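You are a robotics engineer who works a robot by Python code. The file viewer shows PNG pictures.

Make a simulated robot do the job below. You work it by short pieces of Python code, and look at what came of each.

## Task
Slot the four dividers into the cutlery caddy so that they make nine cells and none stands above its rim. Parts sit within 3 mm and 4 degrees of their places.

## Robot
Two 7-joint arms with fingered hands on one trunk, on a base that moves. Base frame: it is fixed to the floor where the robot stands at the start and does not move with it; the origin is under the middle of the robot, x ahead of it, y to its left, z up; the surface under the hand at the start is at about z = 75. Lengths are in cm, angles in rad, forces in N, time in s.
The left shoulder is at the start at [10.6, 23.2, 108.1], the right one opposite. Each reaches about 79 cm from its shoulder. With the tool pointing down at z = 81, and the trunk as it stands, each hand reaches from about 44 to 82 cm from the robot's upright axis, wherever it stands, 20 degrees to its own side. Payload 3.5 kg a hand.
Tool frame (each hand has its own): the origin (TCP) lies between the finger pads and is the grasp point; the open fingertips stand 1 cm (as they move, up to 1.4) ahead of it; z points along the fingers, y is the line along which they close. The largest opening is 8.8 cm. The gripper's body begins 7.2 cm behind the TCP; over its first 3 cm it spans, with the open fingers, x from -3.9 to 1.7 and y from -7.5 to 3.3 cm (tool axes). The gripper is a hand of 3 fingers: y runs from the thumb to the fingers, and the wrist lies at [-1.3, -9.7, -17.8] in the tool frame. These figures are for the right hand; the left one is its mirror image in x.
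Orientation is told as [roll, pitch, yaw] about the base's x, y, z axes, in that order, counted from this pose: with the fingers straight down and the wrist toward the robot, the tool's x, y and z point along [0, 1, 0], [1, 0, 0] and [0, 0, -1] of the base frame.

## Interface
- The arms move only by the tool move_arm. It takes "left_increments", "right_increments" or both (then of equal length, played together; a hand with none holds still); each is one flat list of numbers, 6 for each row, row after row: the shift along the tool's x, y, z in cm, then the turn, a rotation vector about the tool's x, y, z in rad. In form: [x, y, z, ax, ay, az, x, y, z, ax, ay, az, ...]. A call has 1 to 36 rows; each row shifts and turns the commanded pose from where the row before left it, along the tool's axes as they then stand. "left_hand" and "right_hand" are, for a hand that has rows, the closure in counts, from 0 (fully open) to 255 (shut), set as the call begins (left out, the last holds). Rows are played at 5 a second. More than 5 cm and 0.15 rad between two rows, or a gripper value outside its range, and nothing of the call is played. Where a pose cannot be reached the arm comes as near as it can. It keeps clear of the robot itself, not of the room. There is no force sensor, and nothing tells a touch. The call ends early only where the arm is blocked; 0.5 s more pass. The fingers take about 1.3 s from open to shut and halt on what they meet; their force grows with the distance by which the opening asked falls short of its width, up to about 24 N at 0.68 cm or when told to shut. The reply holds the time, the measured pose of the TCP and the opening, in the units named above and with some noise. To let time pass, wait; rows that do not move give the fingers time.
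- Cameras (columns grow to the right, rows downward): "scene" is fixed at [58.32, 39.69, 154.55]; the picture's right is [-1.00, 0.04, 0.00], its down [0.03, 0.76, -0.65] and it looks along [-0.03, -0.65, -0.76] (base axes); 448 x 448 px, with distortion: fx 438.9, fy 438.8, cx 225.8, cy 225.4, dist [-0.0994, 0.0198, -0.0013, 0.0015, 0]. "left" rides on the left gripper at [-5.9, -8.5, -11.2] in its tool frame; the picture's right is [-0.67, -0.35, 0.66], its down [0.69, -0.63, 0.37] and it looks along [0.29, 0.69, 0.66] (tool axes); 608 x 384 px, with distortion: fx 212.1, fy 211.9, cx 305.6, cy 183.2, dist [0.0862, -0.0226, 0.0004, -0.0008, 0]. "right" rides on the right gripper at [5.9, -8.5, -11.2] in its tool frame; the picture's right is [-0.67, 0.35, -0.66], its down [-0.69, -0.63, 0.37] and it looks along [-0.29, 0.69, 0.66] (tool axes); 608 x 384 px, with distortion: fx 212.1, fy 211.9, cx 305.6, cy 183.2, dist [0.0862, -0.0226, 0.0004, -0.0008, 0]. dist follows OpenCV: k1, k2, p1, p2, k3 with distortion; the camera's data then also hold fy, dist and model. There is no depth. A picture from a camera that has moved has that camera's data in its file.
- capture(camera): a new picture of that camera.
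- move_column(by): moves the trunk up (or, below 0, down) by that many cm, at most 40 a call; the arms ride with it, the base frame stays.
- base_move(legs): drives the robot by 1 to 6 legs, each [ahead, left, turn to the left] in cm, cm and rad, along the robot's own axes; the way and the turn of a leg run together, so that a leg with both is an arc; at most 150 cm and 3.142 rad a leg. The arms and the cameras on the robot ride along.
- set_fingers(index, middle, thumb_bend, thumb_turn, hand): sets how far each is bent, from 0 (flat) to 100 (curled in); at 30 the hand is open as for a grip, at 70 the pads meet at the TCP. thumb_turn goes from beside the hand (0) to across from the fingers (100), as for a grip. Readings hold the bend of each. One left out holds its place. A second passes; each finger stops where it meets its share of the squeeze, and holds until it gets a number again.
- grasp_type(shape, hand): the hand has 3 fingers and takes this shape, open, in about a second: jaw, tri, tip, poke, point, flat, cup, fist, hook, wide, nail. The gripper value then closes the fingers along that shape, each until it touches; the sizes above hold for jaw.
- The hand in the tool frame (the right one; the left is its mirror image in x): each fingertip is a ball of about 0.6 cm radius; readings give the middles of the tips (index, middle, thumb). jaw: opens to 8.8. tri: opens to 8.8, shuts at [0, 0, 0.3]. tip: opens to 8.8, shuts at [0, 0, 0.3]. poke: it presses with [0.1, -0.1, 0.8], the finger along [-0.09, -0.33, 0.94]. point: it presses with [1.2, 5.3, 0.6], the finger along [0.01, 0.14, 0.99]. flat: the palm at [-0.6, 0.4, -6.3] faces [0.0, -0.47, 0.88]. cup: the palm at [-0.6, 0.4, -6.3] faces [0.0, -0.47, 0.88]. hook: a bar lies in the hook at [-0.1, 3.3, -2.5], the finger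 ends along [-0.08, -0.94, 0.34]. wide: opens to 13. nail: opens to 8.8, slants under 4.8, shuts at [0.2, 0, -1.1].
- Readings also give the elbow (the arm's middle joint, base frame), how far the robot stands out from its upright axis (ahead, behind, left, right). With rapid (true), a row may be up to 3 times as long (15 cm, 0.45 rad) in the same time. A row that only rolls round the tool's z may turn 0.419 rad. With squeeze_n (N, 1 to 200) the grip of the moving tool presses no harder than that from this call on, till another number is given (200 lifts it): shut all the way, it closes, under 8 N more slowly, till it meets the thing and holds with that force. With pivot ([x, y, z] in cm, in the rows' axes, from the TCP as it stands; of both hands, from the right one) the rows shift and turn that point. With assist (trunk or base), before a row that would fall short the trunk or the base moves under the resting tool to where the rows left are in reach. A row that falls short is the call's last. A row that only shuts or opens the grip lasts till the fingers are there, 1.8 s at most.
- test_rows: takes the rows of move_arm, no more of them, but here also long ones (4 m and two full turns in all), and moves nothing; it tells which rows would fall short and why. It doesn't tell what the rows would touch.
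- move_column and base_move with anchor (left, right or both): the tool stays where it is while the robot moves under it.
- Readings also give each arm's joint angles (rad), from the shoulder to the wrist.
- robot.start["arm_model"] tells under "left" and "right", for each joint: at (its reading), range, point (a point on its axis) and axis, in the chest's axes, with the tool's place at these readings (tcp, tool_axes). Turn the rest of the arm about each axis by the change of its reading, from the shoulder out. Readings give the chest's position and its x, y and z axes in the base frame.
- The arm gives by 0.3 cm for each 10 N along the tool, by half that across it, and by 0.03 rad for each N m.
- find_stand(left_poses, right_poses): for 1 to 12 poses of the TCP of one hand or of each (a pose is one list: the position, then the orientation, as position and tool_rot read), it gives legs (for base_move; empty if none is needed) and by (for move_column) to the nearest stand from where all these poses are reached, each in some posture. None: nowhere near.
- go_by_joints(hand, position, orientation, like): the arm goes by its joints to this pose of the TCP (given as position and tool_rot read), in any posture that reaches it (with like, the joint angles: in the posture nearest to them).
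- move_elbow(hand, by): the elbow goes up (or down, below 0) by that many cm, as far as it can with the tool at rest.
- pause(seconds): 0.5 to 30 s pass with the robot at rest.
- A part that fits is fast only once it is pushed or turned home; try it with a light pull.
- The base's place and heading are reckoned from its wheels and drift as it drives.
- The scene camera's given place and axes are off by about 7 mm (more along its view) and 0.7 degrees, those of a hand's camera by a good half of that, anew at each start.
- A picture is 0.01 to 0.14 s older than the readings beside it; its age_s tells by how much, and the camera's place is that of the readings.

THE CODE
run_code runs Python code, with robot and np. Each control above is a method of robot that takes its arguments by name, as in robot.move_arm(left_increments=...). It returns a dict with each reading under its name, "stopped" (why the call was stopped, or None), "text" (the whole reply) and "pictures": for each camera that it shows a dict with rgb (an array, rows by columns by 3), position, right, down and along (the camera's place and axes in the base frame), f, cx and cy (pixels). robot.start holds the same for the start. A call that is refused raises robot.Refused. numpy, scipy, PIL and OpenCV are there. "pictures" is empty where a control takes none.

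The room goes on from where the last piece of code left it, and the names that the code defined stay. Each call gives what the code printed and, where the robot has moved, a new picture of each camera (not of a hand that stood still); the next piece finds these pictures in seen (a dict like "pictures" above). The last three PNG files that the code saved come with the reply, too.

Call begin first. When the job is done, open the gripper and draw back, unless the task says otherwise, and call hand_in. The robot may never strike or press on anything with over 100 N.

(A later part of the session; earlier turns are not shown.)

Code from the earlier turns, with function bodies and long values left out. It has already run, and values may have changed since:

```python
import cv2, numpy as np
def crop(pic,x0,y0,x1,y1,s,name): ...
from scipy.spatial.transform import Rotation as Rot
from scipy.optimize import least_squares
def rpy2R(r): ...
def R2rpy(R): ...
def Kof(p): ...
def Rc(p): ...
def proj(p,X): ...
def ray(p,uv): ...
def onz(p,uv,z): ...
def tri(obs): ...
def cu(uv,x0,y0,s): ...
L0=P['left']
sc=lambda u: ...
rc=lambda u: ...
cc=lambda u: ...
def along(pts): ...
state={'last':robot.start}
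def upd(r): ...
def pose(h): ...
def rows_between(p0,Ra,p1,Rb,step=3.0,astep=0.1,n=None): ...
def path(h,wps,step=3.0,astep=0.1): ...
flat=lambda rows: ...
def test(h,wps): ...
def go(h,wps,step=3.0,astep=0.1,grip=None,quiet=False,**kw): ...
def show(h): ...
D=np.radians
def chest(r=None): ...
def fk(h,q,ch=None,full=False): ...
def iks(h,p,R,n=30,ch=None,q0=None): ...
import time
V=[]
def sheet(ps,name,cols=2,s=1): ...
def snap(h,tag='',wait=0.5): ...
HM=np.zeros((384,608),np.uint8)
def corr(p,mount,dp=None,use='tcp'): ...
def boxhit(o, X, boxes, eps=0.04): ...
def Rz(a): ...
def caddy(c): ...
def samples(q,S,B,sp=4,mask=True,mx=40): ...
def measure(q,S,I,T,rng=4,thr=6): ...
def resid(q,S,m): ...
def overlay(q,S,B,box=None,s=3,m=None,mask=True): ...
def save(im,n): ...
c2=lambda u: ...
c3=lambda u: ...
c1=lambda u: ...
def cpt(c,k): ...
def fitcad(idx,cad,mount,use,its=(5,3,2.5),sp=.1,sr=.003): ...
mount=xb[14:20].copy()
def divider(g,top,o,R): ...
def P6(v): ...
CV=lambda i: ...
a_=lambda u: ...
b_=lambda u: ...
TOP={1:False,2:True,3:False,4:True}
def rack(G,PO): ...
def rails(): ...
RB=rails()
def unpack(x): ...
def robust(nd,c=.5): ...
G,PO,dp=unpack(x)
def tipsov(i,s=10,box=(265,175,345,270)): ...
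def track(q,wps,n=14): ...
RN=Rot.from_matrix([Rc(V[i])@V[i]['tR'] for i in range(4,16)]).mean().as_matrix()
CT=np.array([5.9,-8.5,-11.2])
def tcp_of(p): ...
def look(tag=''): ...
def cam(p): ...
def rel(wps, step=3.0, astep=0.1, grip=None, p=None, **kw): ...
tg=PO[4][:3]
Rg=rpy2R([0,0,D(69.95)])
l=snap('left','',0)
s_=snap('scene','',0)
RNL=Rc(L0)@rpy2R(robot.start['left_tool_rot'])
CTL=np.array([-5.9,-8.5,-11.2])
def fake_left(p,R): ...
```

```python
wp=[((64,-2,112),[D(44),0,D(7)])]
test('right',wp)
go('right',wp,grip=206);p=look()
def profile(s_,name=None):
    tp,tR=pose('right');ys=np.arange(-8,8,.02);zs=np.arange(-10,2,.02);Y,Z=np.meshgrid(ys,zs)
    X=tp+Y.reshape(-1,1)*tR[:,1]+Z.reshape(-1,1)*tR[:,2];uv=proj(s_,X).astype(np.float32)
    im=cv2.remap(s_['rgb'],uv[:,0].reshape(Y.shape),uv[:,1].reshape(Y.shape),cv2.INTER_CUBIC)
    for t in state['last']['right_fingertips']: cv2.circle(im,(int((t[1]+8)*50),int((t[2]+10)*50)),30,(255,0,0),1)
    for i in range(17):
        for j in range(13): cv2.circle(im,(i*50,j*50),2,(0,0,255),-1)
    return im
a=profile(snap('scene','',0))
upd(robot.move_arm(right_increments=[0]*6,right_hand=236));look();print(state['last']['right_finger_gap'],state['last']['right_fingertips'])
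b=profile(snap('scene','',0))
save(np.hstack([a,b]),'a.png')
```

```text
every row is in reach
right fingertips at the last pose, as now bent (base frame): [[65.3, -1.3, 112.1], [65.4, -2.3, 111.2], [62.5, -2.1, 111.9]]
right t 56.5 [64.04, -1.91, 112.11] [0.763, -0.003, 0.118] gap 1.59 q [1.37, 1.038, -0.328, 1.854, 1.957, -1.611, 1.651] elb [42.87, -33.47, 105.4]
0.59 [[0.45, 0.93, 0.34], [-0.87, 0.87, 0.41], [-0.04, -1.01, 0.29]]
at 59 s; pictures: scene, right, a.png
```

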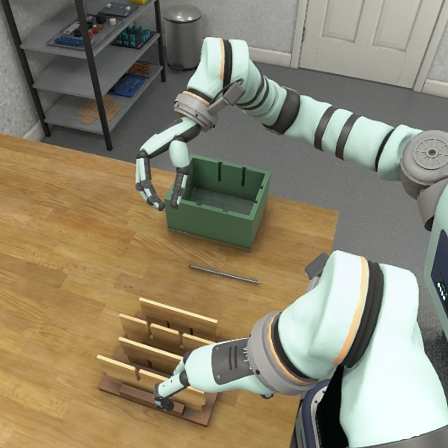

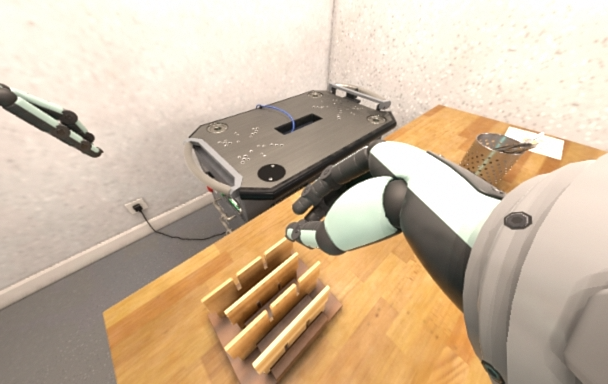

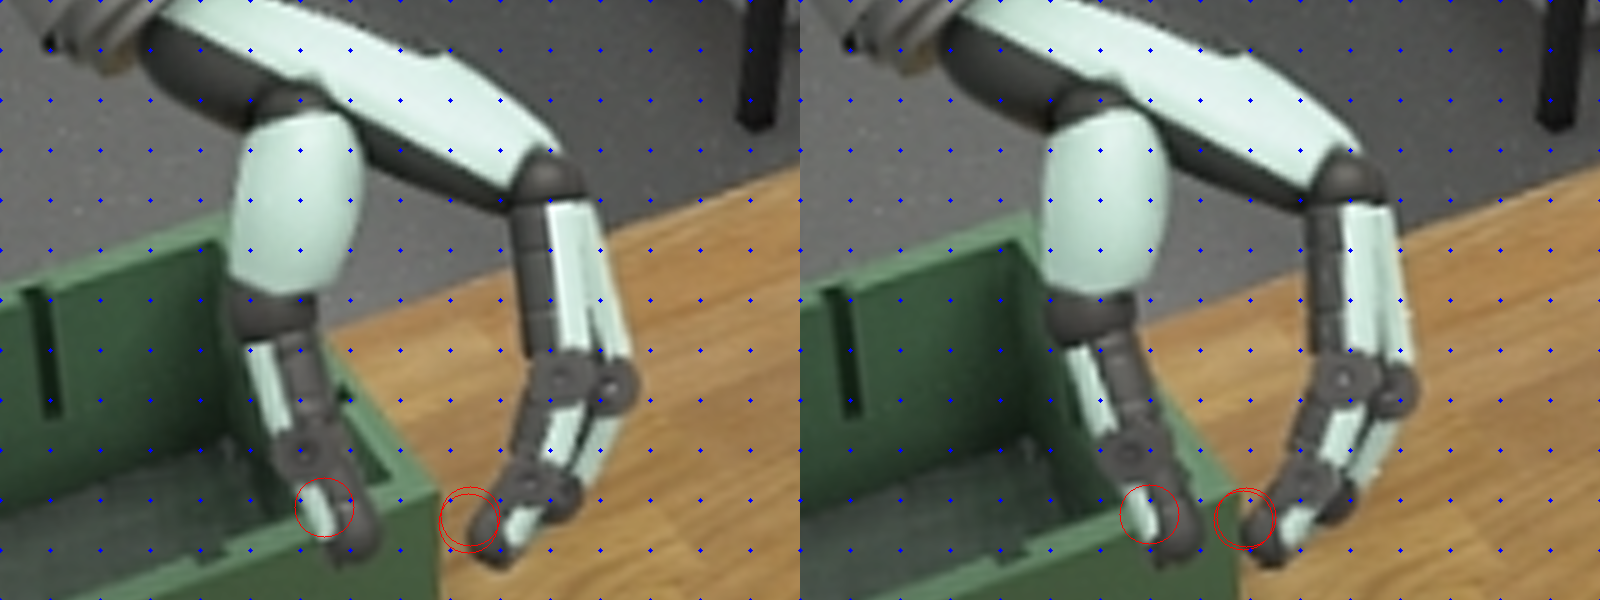

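```python
go('right',[((67,6,102),[0,0,D(45)])],grip=206);look()
rel([((tg[0],tg[1],92),Rg),((tg[0],tg[1],88),Rg)])
rel([((tg[0],tg[1],87.2),Rg)],step=.5)
def fitdiv(p,g,top,o,R,extraB=[],rngs=(3,2,2),sig=(.3,.3,.3,.03,.03,.03),q=None,drop=None,thr=5):
    q=q or cam(p);x=np.zeros(6);sig=np.array(sig)
    mk=lambda x:divider(g,top,o+R@x[:3],R@Rot.from_rotvec(x[3:]).as_matrix())
    for rng in rngs:
        S,B=mk(x);I,T=samples(q,S,B+extraB,2.5,mx=30)
        if drop is not None:k=~drop(S[I,0]+(S[I,1]-S[I,0])*T[:,None]);I,T=I[k],T[k]
        m=measure(q,S,I,T,rng,thr);nd=len(m[0])
        s=least_squares(lambda x:np.r_[resid(q,mk(x)[0],m)/.8,x/sig],x,loss=robust(nd),x_scale='jac');x=s.x
    sd=np.sqrt(np.diag(np.linalg.inv(s.jac.T@s.jac)))
    print('  div shift',x[:3],'deg',np.degrees(x[3:]),'n',nd,'med',np.median(np.abs(s.fun[:nd])).round(2),'sd',sd[:3],np.degrees(sd[3:]))
    return o+R@x[:3],R@Rot.from_rotvec(x[3:]).as_matrix()
p=state['view'];S,B=rack(G,PO)
save(overlay(cam(p),S,B+RB,(0,100,400,384),3),'a.png')
```

```text
right t 61.6 [66.82, 5.88, 102.0] [0.004, 0.004, 0.781] gap 1.59 q [1.553, 0.688, -0.621, 1.628, 1.813, -1.866, 0.923] elb [48.71, -23.09, 105.05]
tcp [68.54 11.09 88.18] [-0.36  0.07 70.14] err [0.14 0.03 0.18] [-0.19 -0.32  0.19] gap 1.59 q [ 1.33  0.42 -0.59  1.37  1.66 -1.66  0.2 ] 
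tcp [68.4  10.83 87.12] [ 0.08  0.35 69.97] err [-0.01 -0.24 -0.08] [-0.3   0.19  0.02] gap 1.59 q [ 1.32  0.42 -0.59  1.37  1.66 -1.65  0.18]
at 66 s; pictures: scene, right, a.png
```

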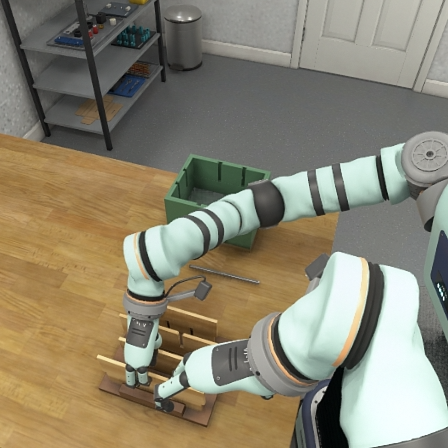

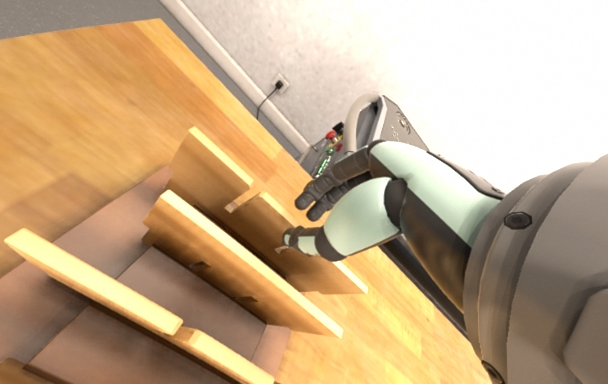

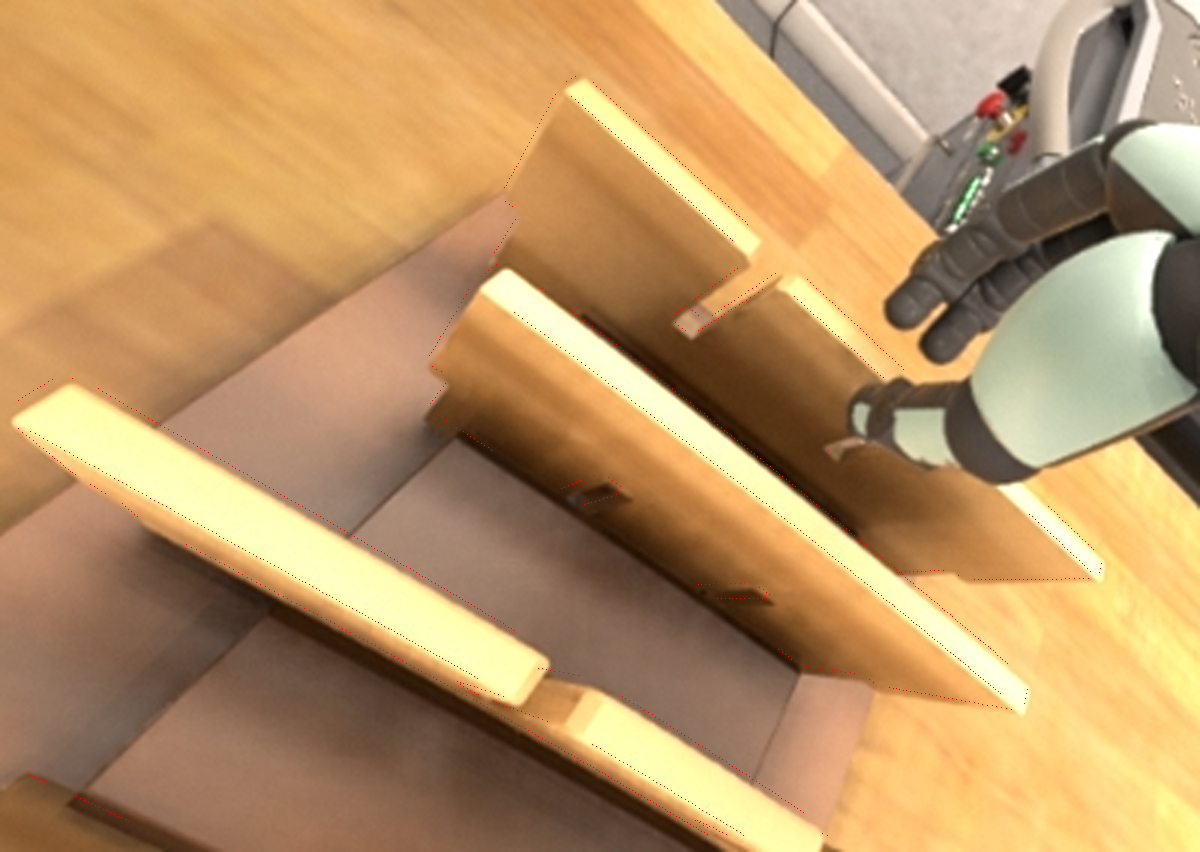

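```python
def localize(p,S,B,rngs=(4,2.5,2),sp=.12,sr=.004,extra=None,drop=None,pr=False):
    x=np.zeros(6)
    for rng in rngs:
        q=corr(p,mount,x,'cam');I,T=samples(q,S,B,4,mx=25)
        if drop is not None:k=~drop(S[I,0]+(S[I,1]-S[I,0])*T[:,None]);I,T=I[k],T[k]
        m=measure(q,S,I,T,rng);nd=len(m[0])
        s=least_squares(lambda x:np.r_[resid(corr(p,mount,x,'cam'),S,m)/.8,x[:3]/sp,x[3:]/sr],x,loss=robust(nd),x_scale='jac');x=s.x
    p['dp']=x;p['q']=corr(p,mount,x,'cam')
    if pr:print('  loc',x[:3],np.degrees(x[3:]),nd,np.median(np.abs(s.fun[:nd])).round(2))
    return p['q']
def cam(p): return p.get('q') or corr(p,mount,None,'cam')
def tcp_of(p):
    q=cam(p);M=Rot.from_rotvec(mount[3:]).as_matrix().T@Rc(q);pos=q['position']-M.T@mount[:3]
    R=M.T@RN;return pos-R@CT,R
SR,BR=rack(G,PO);BR=BR+RB
state['ref']=(SR,BR)
def look(tag='',wait=.5):
    p=snap('right',tag,wait);state['view']=p
    if state.get('ref') is not None: localize(p,*state['ref'])
    return p
def rep(p):
    t,T=tcp_of(p);t0,T0=tcp_of({k:v for k,v in p.items() if k!='q'})
    print('vis',t,np.degrees(R2rpy(T)),'| cam',t0,np.degrees(R2rpy(T0)),'| read',p['tp'],np.degrees(R2rpy(p['tR'])))
for p in V[-2:]:
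    localize(p,SR,BR,pr=True);rep(p)
rep(look())
for d in[(0,0,0),(0,0,0),(0,.1,0),(0,.1,0),(.1,0,0),(-.1,0,0),(0,0,-1),(0,0,1)]:
    upd(robot.move_arm(right_increments=list(d)+[0,0,0]));print(d,end=' ');rep(look())
```

```text
loc [-0.12 -0.03 -0.01] [ 0.04  0.07 -0.03] 368 0.33
vis [68.41 11.05 88.15] [-0.32  0.14 70.12] | cam [68.54 11.09 88.18] [-0.36  0.07 70.14] | read [68.62 11.13 88.17] [-0.4   0.23 70.07]
  loc [-0.09  0.05  0.04] [-0.19  0.04  0.02] 370 0.32
vis [68.29 10.92 87.17] [ 0.15  0.26 70.12] | cam [68.4  10.83 87.12] [ 0.08  0.35 69.97] | read [68.47 11.01 87.13] [ 0.11  0.34 69.96]
vis [68.29 10.92 87.17] [ 0.15  0.27 70.12] | cam [68.4  10.83 87.12] [ 0.08  0.35 69.97] | read [68.47 11.01 87.13] [ 0.11  0.29 70.07]
(0, 0, 0) vis [68.29 10.93 87.16] [ 0.16  0.29 70.14] | cam [68.39 10.83 87.12] [ 0.08  0.35 69.97] | read [68.47 11.01 87.13] [ 0.11  0.29 70.07]
(0, 0, 0) vis [68.29 10.93 87.16] [ 0.15  0.28 70.13] | cam [68.4  10.83 87.12] [ 0.08  0.35 69.97] | read [68.47 11.01 87.13] [ 0.11  0.29 70.07]
(0, 0.1, 0) vis [68.33 11.03 87.14] [ 0.2   0.33 70.14] | cam [68.37 11.01 87.18] [ 0.22  0.44 70.09] | read [68.56 11.09 87.04] [ 0.06  0.34 70.02]
(0, 0.1, 0) vis [68.38 11.14 87.11] [ 0.22  0.39 70.11] | cam [68.57 11.16 87.07] [ 0.23  0.42 70.12] | read [68.6  11.21 87.1 ] [ 0.11  0.29 69.96]
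(0.1, 0, 0) vis [68.31 11.17 87.06] [ 0.2   0.4  70.08] | cam [68.45 11.19 87.04] [ 0.23  0.34 70.  ] | read [68.53 11.22 87.04] [ 0.11  0.29 69.96]
(-0.1, 0, 0) vis [68.33 11.13 87.1 ] [ 0.2   0.39 70.1 ] | cam [68.47 11.16 87.07] [ 0.23  0.34 70.  ] | read [68.51 11.22 87.17] [ 0.    0.29 69.96]
(0, 0, -1) vis [68.36 11.11 88.14] [ 0.17  0.33 70.11] | cam [68.46 11.02 88.05] [ 0.11  0.31 69.99] | read [68.57 11.2  87.97] [ 0.11  0.34 69.96]
(0, 0, 1) vis [68.41 11.11 87.15] [ 0.2   0.37 70.12] | cam [68.5  11.   87.23] [ 0.19  0.42 70.02] | read [68.68 11.07 87.07] [ 0.06  0.34 69.96]
at 75 s; pictures: scene
```

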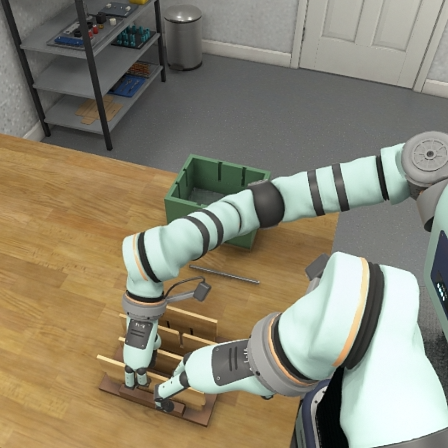

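```python
rel([((tg[0],tg[1],87.0),Rg)],step=.5)
p=rel([((tg[0],tg[1],84.65),Rg)],step=.6)
save(overlay(cam(p),SR,BR,(150,110,400,330),5),'a.png')
l=snap('left','',0);crop(l,370,60,520,230,6,'b.png')
```

```text
tcp [68.44 11.09 86.97] [-0.15 -0.23 70.14] err [ 0.04  0.02 -0.03] [ 0.17 -0.22  0.19] gap 1.59 q [ 1.31  0.42 -0.59  1.37  1.64 -1.63  0.17] 
tcp [68.31 11.11 84.64] [-0.17 -0.12 69.57] err [-0.09  0.04 -0.01] [ 0.05 -0.2  -0.38] gap 1.59 q [ 1.27  0.41 -0.6   1.36  1.6  -1.59  0.14]
at 77 s; pictures: scene, right, a.png, b.png
```

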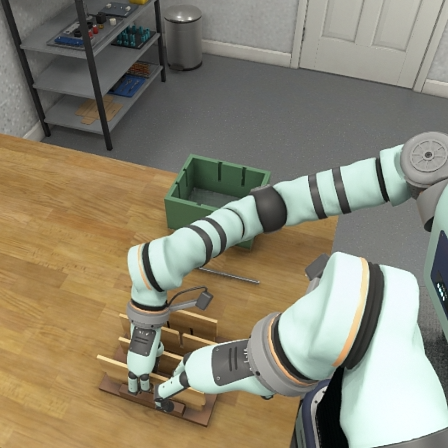

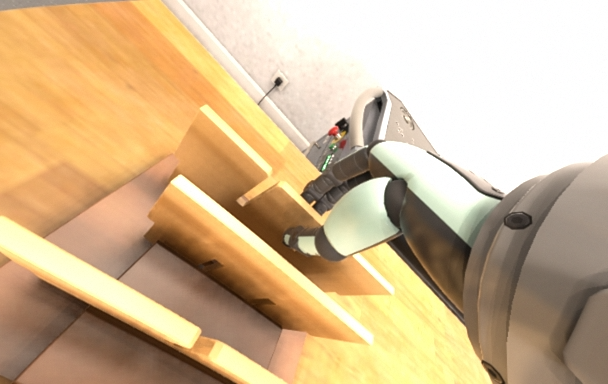

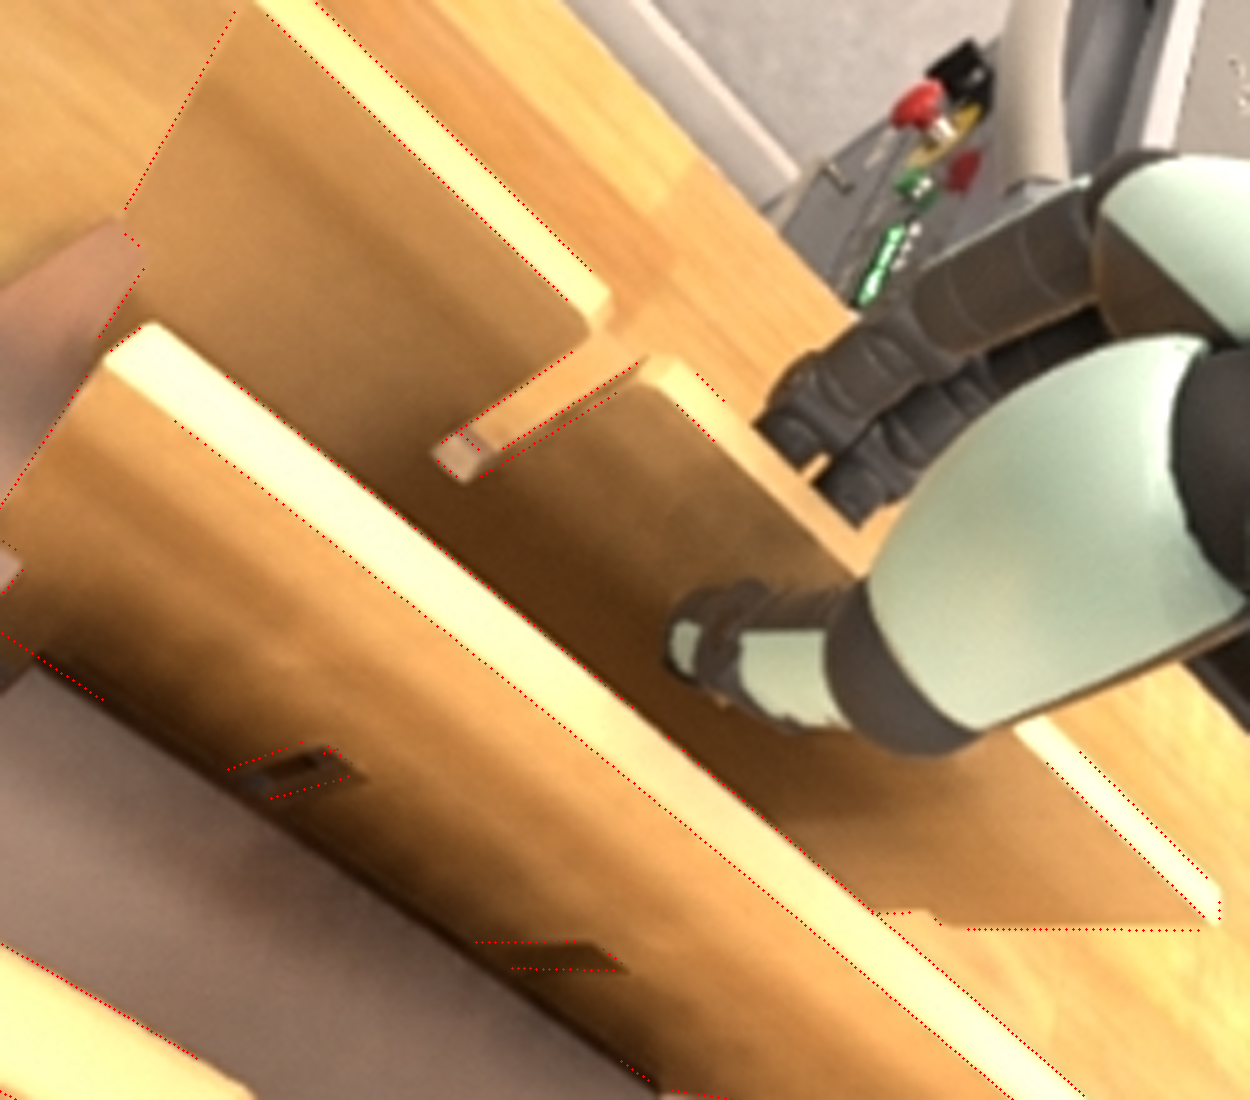

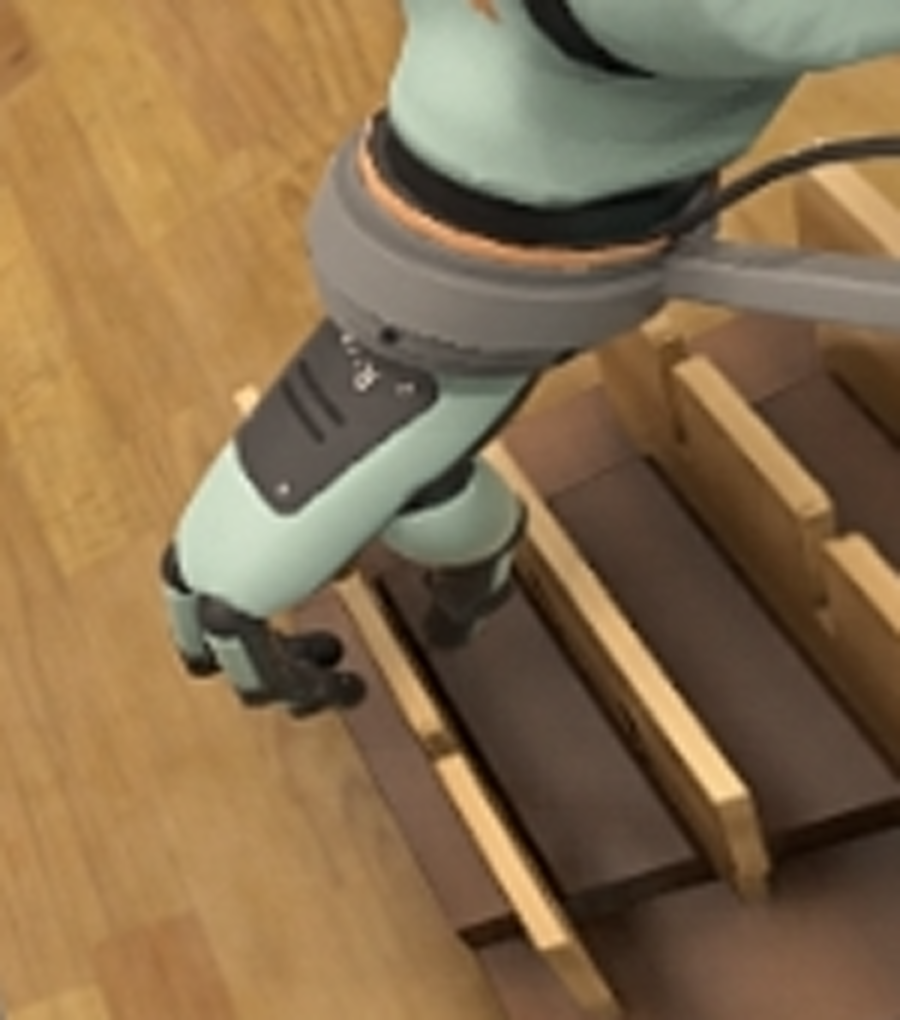

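```python
def others(ks):
    S,B=rack({k:G[k] for k in ks},PO);return S,B+RB
def heldref(k,o,R,ref):
    return ref[0],ref[1]+divider(G[k],TOP[k],o,R)[1]
o,R=P6(PO[4]);state['ref']=heldref(4,o,R,others([1,2,3]))
r=upd(robot.move_arm(right_increments=[0]*6*5,right_hand=255,squeeze_n=6));print(r['right_finger_gap'],r['right_fingertips'],r['right_bend'])
p=look();rep(p);o1,R1=fitdiv(p,G[4],True,o,R,others([1,2,3])[1])
r=upd(robot.move_arm(right_increments=[0]*6*4,right_hand=255,squeeze_n=20));print(r['right_finger_gap'],r['right_fingertips'],r['right_bend'])
p=look();rep(p);o1,R1=fitdiv(p,G[4],True,o,R,others([1,2,3])[1])
S,B=divider(G[4],True,o1,R1)
save(overlay(cam(p),S,B+others([1,2,3])[1],(150,90,400,330),5),'a.png')
```

```text
0.02 [[0.44, 0.59, 0.26], [-0.97, 0.52, 0.36], [0.0, -0.75, 0.3]] [69.0, 69.0, 70.0, 100.0]
vis [68.31 11.11 84.66] [-0.07 -0.15 69.62] | cam [68.41 11.14 84.69] [-0.15 -0.28 69.64] | read [68.53 11.23 84.58] [-0.23 -0.23 69.44]
  div shift [ 0.03 -0.02 -0.05] deg [ 0.2   0.16 -0.51] n 209 med 0.13 sd [0.01 0.02 0.03] [0.33 0.12 0.09]
0.02 [[0.72, 0.49, 0.25], [-0.92, 0.68, 0.37], [0.03, -0.69, 0.31]] [70.0, 70.0, 70.0, 100.0]
vis [68.31 11.12 84.63] [-0.11 -0.14 69.55] | cam [68.41 11.14 84.68] [-0.16 -0.29 69.58] | read [68.54 11.24 84.56] [-0.23 -0.23 69.44]
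  div shift [-0.03 -0.03 -0.07] deg [0.12 0.18 0.54] n 206 med 0.11 sd [0.01 0.02 0.03] [0.32 0.12 0.09]
at 81 s; pictures: scene, right, a.png
```

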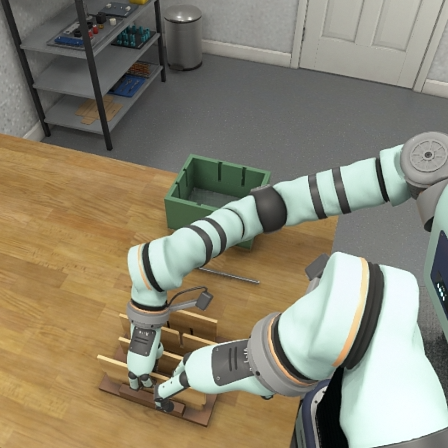

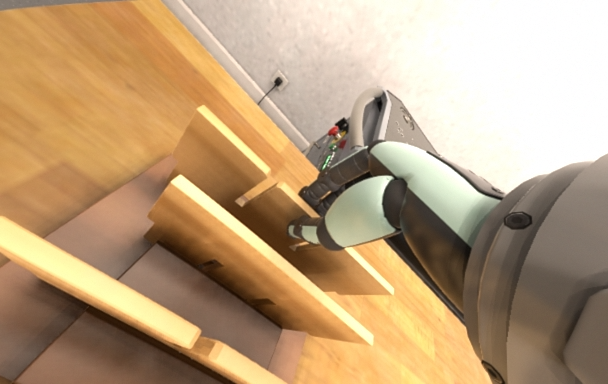

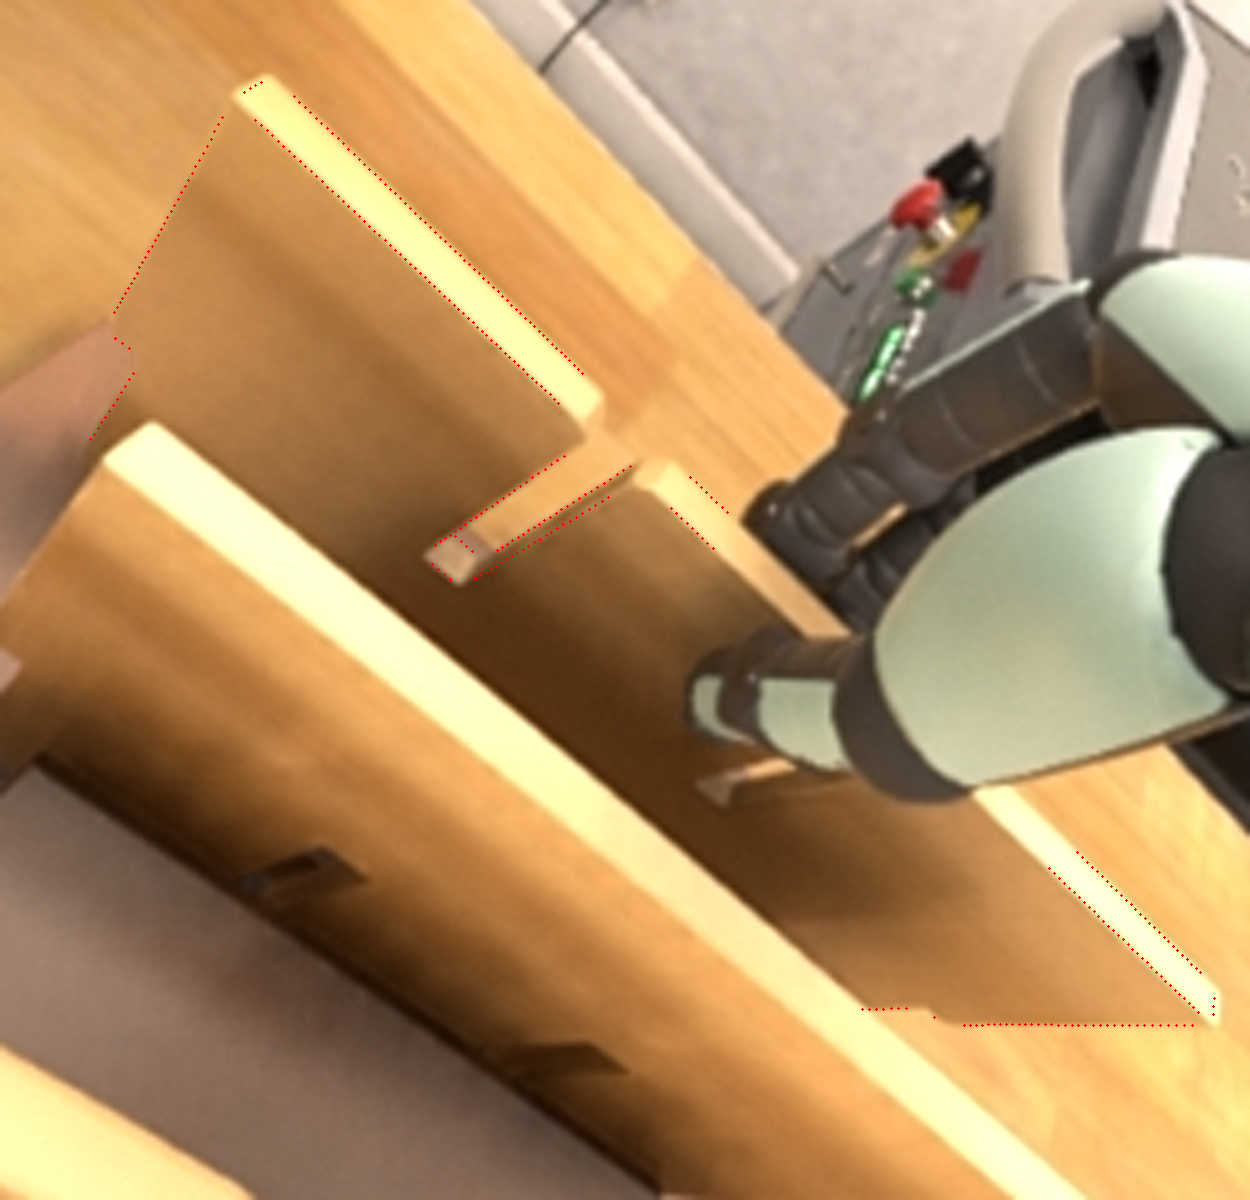

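```python
def inhand(p,o,R):
    t,T=tcp_of(p);return T.T@(o-t),T.T@R
def outhand(p,h):
    t,T=tcp_of(p);return t+T@h[0],T@h[1]
HN=np.diag([-1.,1,-1])
def showh(h): print('  in hand',h[0],'deg',np.degrees(Rot.from_matrix(HN.T@h[1]).as_rotvec()),'tips',state['last']['right_fingertips'])
hd=inhand(p,o1,R1);showh(hd)
t,T=tcp_of(p)
p=rel([(t+[0,0,1],T)],step=.4)
o,R=outhand(p,hd);o1,R1=fitdiv(p,G[4],True,o,R,others([1,2,3])[1],rngs=(5,3,2));hd=inhand(p,o1,R1);showh(hd)
S,B=divider(G[4],True,o1,R1)
save(overlay(cam(p),S,B+others([1,2,3])[1],(150,90,400,330),5),'a.png')
```

```text
in hand [-0.07 -0.04 -1.04] deg [0.61 0.16 0.94] tips [[0.72, 0.49, 0.25], [-0.92, 0.68, 0.37], [0.03, -0.69, 0.31]]
tcp [68.38 11.03 85.68] [ 0.02 -0.32 69.67] err [ 0.07 -0.08  0.05] [0.21 0.06 0.12] gap 0.02 q [ 1.29  0.41 -0.6   1.37  1.61 -1.6   0.16] 
  div shift [ 0.01  0.02 -0.01] deg [-0.18  0.95 -0.2 ] n 208 med 0.13 sd [0.01 0.02 0.03] [0.29 0.12 0.09]
  in hand [-0.08 -0.02 -1.03] deg [0.42 1.11 0.74] tips [[0.72, 0.49, 0.25], [-0.92, 0.68, 0.37], [0.03, -0.69, 0.31]]
at 82 s; pictures: scene, right, a.png
```

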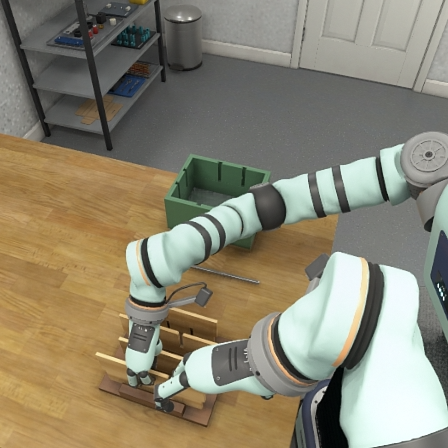

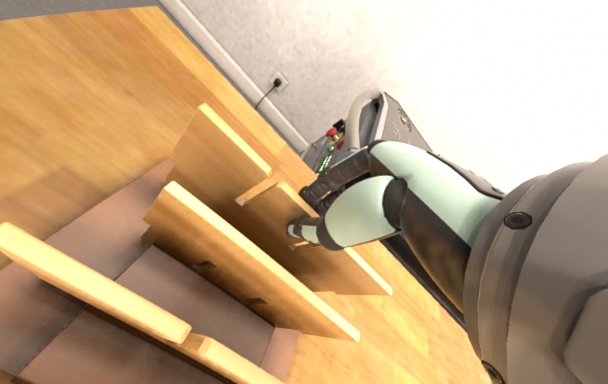

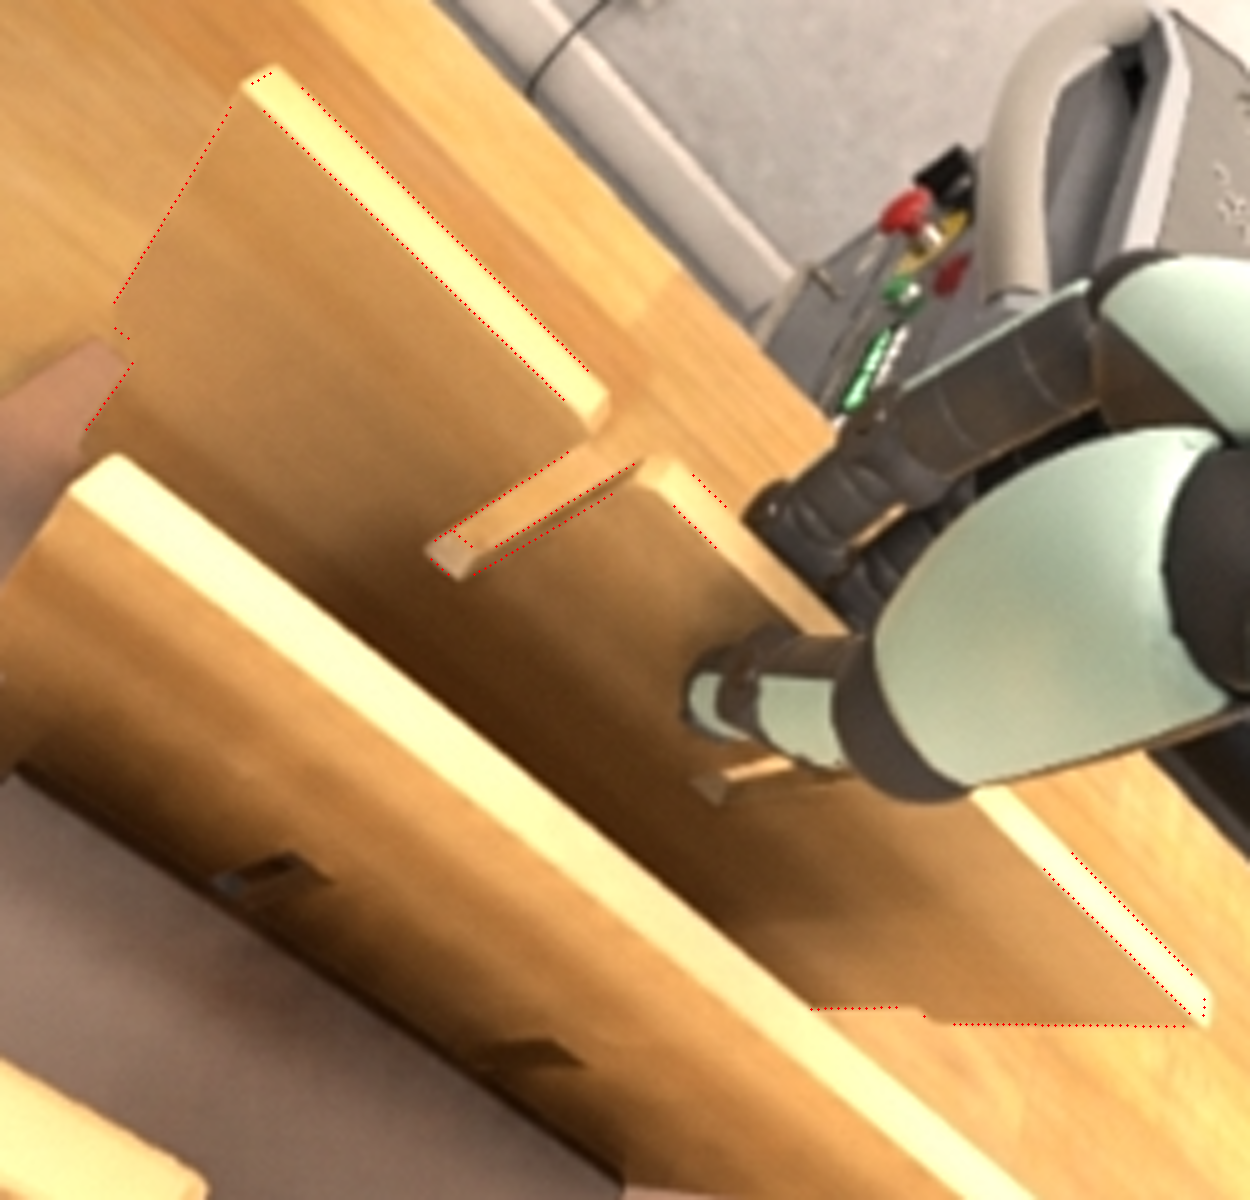

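```python
state['ref']=others([1,2,3])
p=rel([(t+[0,0,4],T)],step=.5)
o,R=outhand(p,hd);o1,R1=fitdiv(p,G[4],True,o,R,others([1,2,3])[1],rngs=(6,4,2,2));hd=inhand(p,o1,R1);showh(hd)
p=rel([(t+[0,0,14],T)],step=1.2)
o,R=outhand(p,hd);o1,R1=fitdiv(p,G[4],True,o,R,others([1,2,3])[1],rngs=(6,4,2,2));hd=inhand(p,o1,R1);showh(hd)
S,B=divider(G[4],True,o1,R1)
save(overlay(cam(p),S,B+others([1,2,3])[1],(150,90,400,330),5),'a.png')
l=snap('left','',0);crop(l,330,0,530,200,5,'b.png')
```

```text
tcp [68.26 11.21 88.51] [ 0.02 -0.19 69.64] err [-0.05  0.09 -0.12] [0.09 0.1  0.08] gap 0.02 q [ 1.34  0.43 -0.6   1.39  1.67 -1.65  0.22] 
  div shift [ 0.1   0.51 -0.39] deg [-1.41 -1.5  -2.98] n 159 med 0.41 sd [0.02 0.04 0.05] [0.39 0.27 0.24]
  in hand [-0.17  0.49 -0.64] deg [-1.   -0.39 -2.22] tips [[0.53, 0.63, 0.33], [-0.91, 0.54, 0.4], [0.12, -0.68, 0.3]]
tcp [68.35 11.23 98.57] [-0.11  0.47 69.56] err [ 0.03  0.12 -0.06] [-0.57  0.21  0.  ] gap 0.02 q [ 1.55  0.47 -0.57  1.33  1.87 -1.82  0.35] 
  div shift [-0.07 -0.17  0.45] deg [-1.19  0.76 -0.22] n 193 med 0.4 sd [0.02 0.05 0.05] [0.52 0.28 0.29]
  in hand [-0.08  0.34 -1.09] deg [-2.18  0.39 -2.45] tips [[0.53, 0.63, 0.33], [-0.71, 0.63, 0.38], [0.09, -0.67, 0.24]]
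at 87 s; pictures: scene, right, a.png, b.png
```

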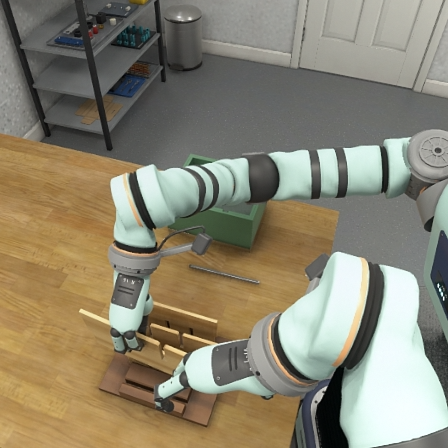

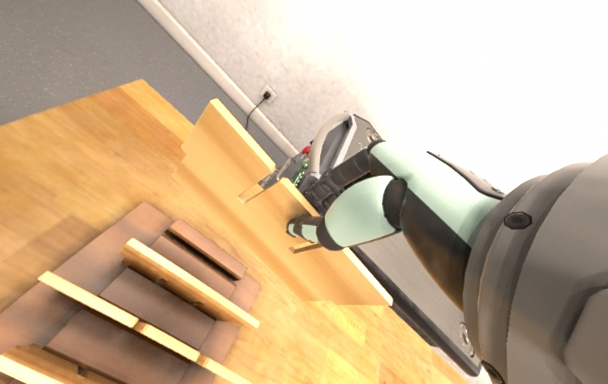

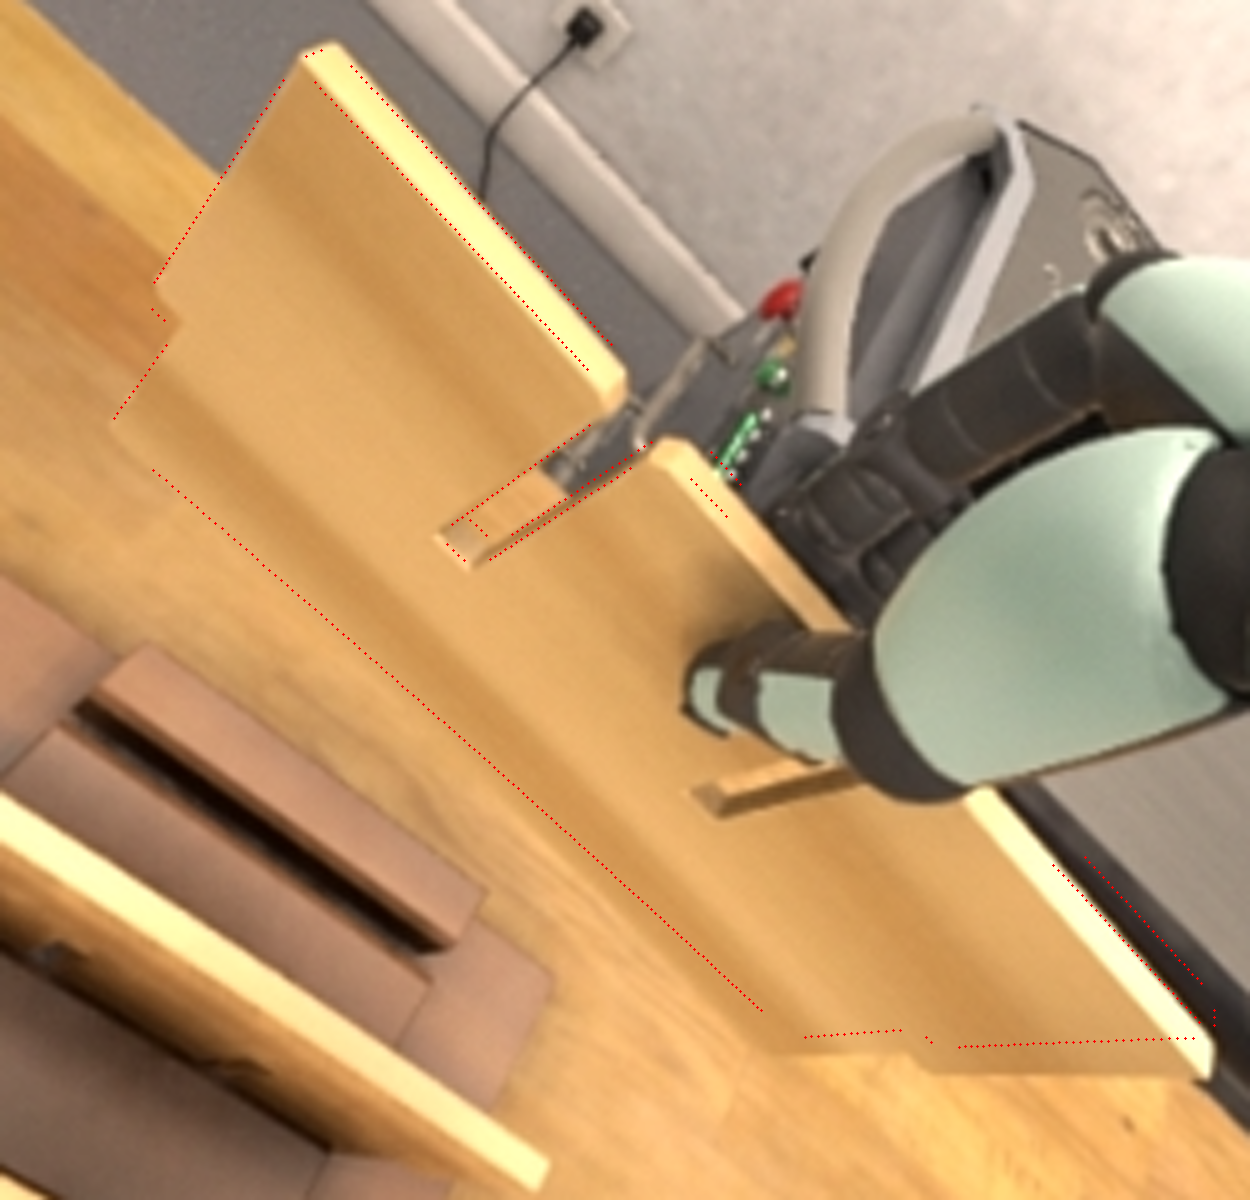

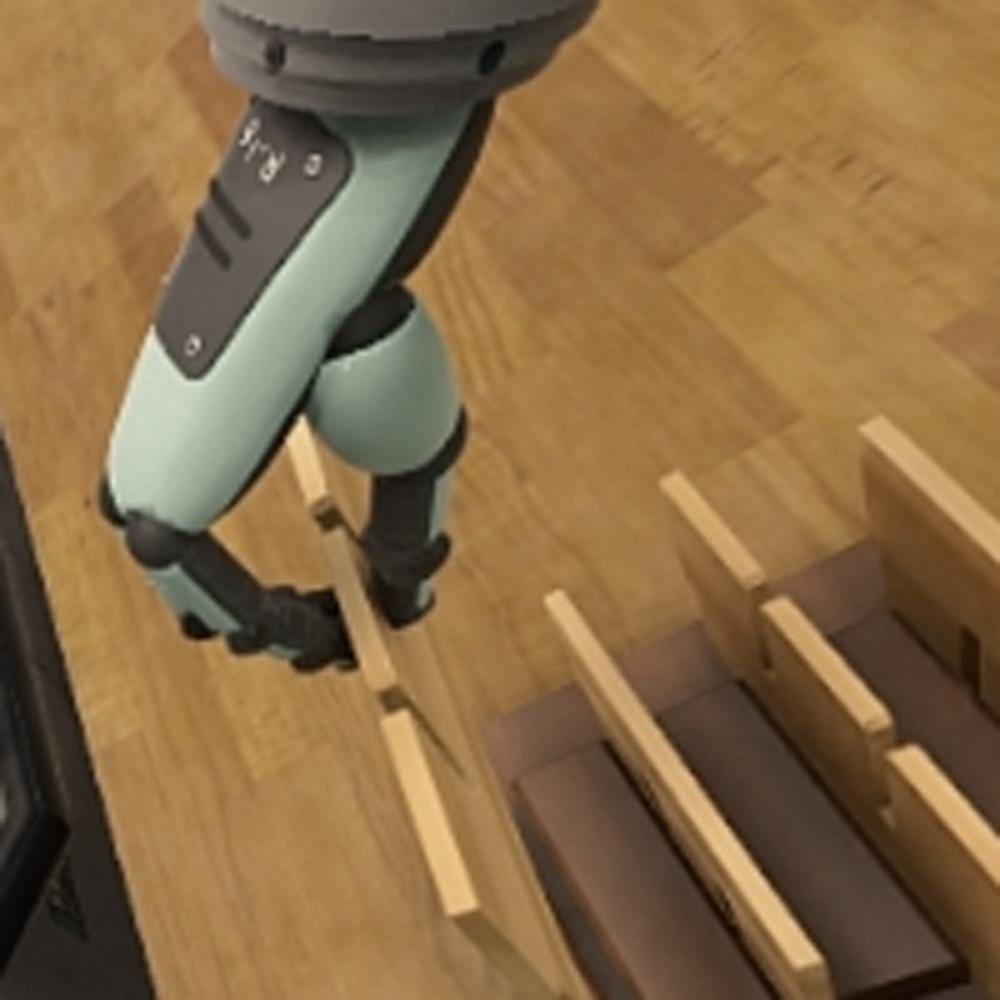

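```python
HM[:]=0
cv2.fillPoly(HM,[np.array([(283,222),(292,214),(303,212),(312,210),(296,196),(298,184),(325,160),(370,136),(410,138),(470,160),(510,190),(540,170),(608,148),(608,384),(480,384),(460,310),(420,270),(395,238),(345,252),(330,254),(316,246),(300,243),(286,238)],np.int32)],1)
def score(q,S,B):
    I,T=samples(q,S,B,2.5,mx=30);m=measure(q,S,I,T,1.5,5)
    X=S[m[0],0]+(S[m[0],1]-S[m[0],0])*m[1][:,None];e=((proj(q,X)-m[2])*m[3]).sum(1)
    return (np.exp(-.5*(e/.5)**2)*m[4]).sum()/len(I)
import io,contextlib
def fitmulti(p,k,o,R,extraB=[],yaws=(-8,-4,0,4),pits=(-3,0,3),rolls=(0,),g=None):
    g=G[k] if g is None else g;q=cam(p);res=[]
    for a in yaws:
        for b in pits:
            for c in rolls:
                R_=R@Rot.from_rotvec(D([c,b,a])).as_matrix();o_=o+(R-R_)@[0,0,-1.3]
                with contextlib.redirect_stdout(io.StringIO()):
                    o1,R1=fitdiv(p,g,TOP[k],o_,R_,extraB,rngs=(5,3,2),sig=(.2,.1,.2,.05,.05,.05))
                res.append((score(q,*[a_+b_ if i else a_ for i,(a_,b_) in enumerate(zip(divider(g,TOP[k],o1,R1),(None,extraB)))]),o1,R1))
    res.sort(key=lambda r:-r[0]);print('  scores',[round(r[0],2) for r in res[:5]])
    return fitdiv(p,g,TOP[k],res[0][1],res[0][2],extraB,rngs=(2,1.5))
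h0=(np.array([-.07,-.03,-1.04]),HN)
t0=time.time();o1,R1=fitmulti(p,4,*outhand(p,h0));hd=inhand(p,o1,R1);showh(hd);print(time.time()-t0)
S,B=divider(G[4],True,o1,R1)
save(overlay(cam(p),S,B,(150,90,400,330),5),'a.png')
```

```text
scores [np.float64(0.73), np.float64(0.73), np.float64(0.73), np.float64(0.72), np.float64(0.72)]
  div shift [ 0.   -0.01  0.01] deg [ 0.19 -0.02 -0.01] n 275 med 0.17 sd [0.01 0.02 0.02] [0.26 0.13 0.11]
  in hand [-0.07  0.01 -1.12] deg [-0.66  0.74 -4.49] tips [[0.53, 0.63, 0.33], [-0.71, 0.63, 0.38], [0.09, -0.67, 0.24]]
2.3793537616729736
at 87 s; pictures: a.png
```

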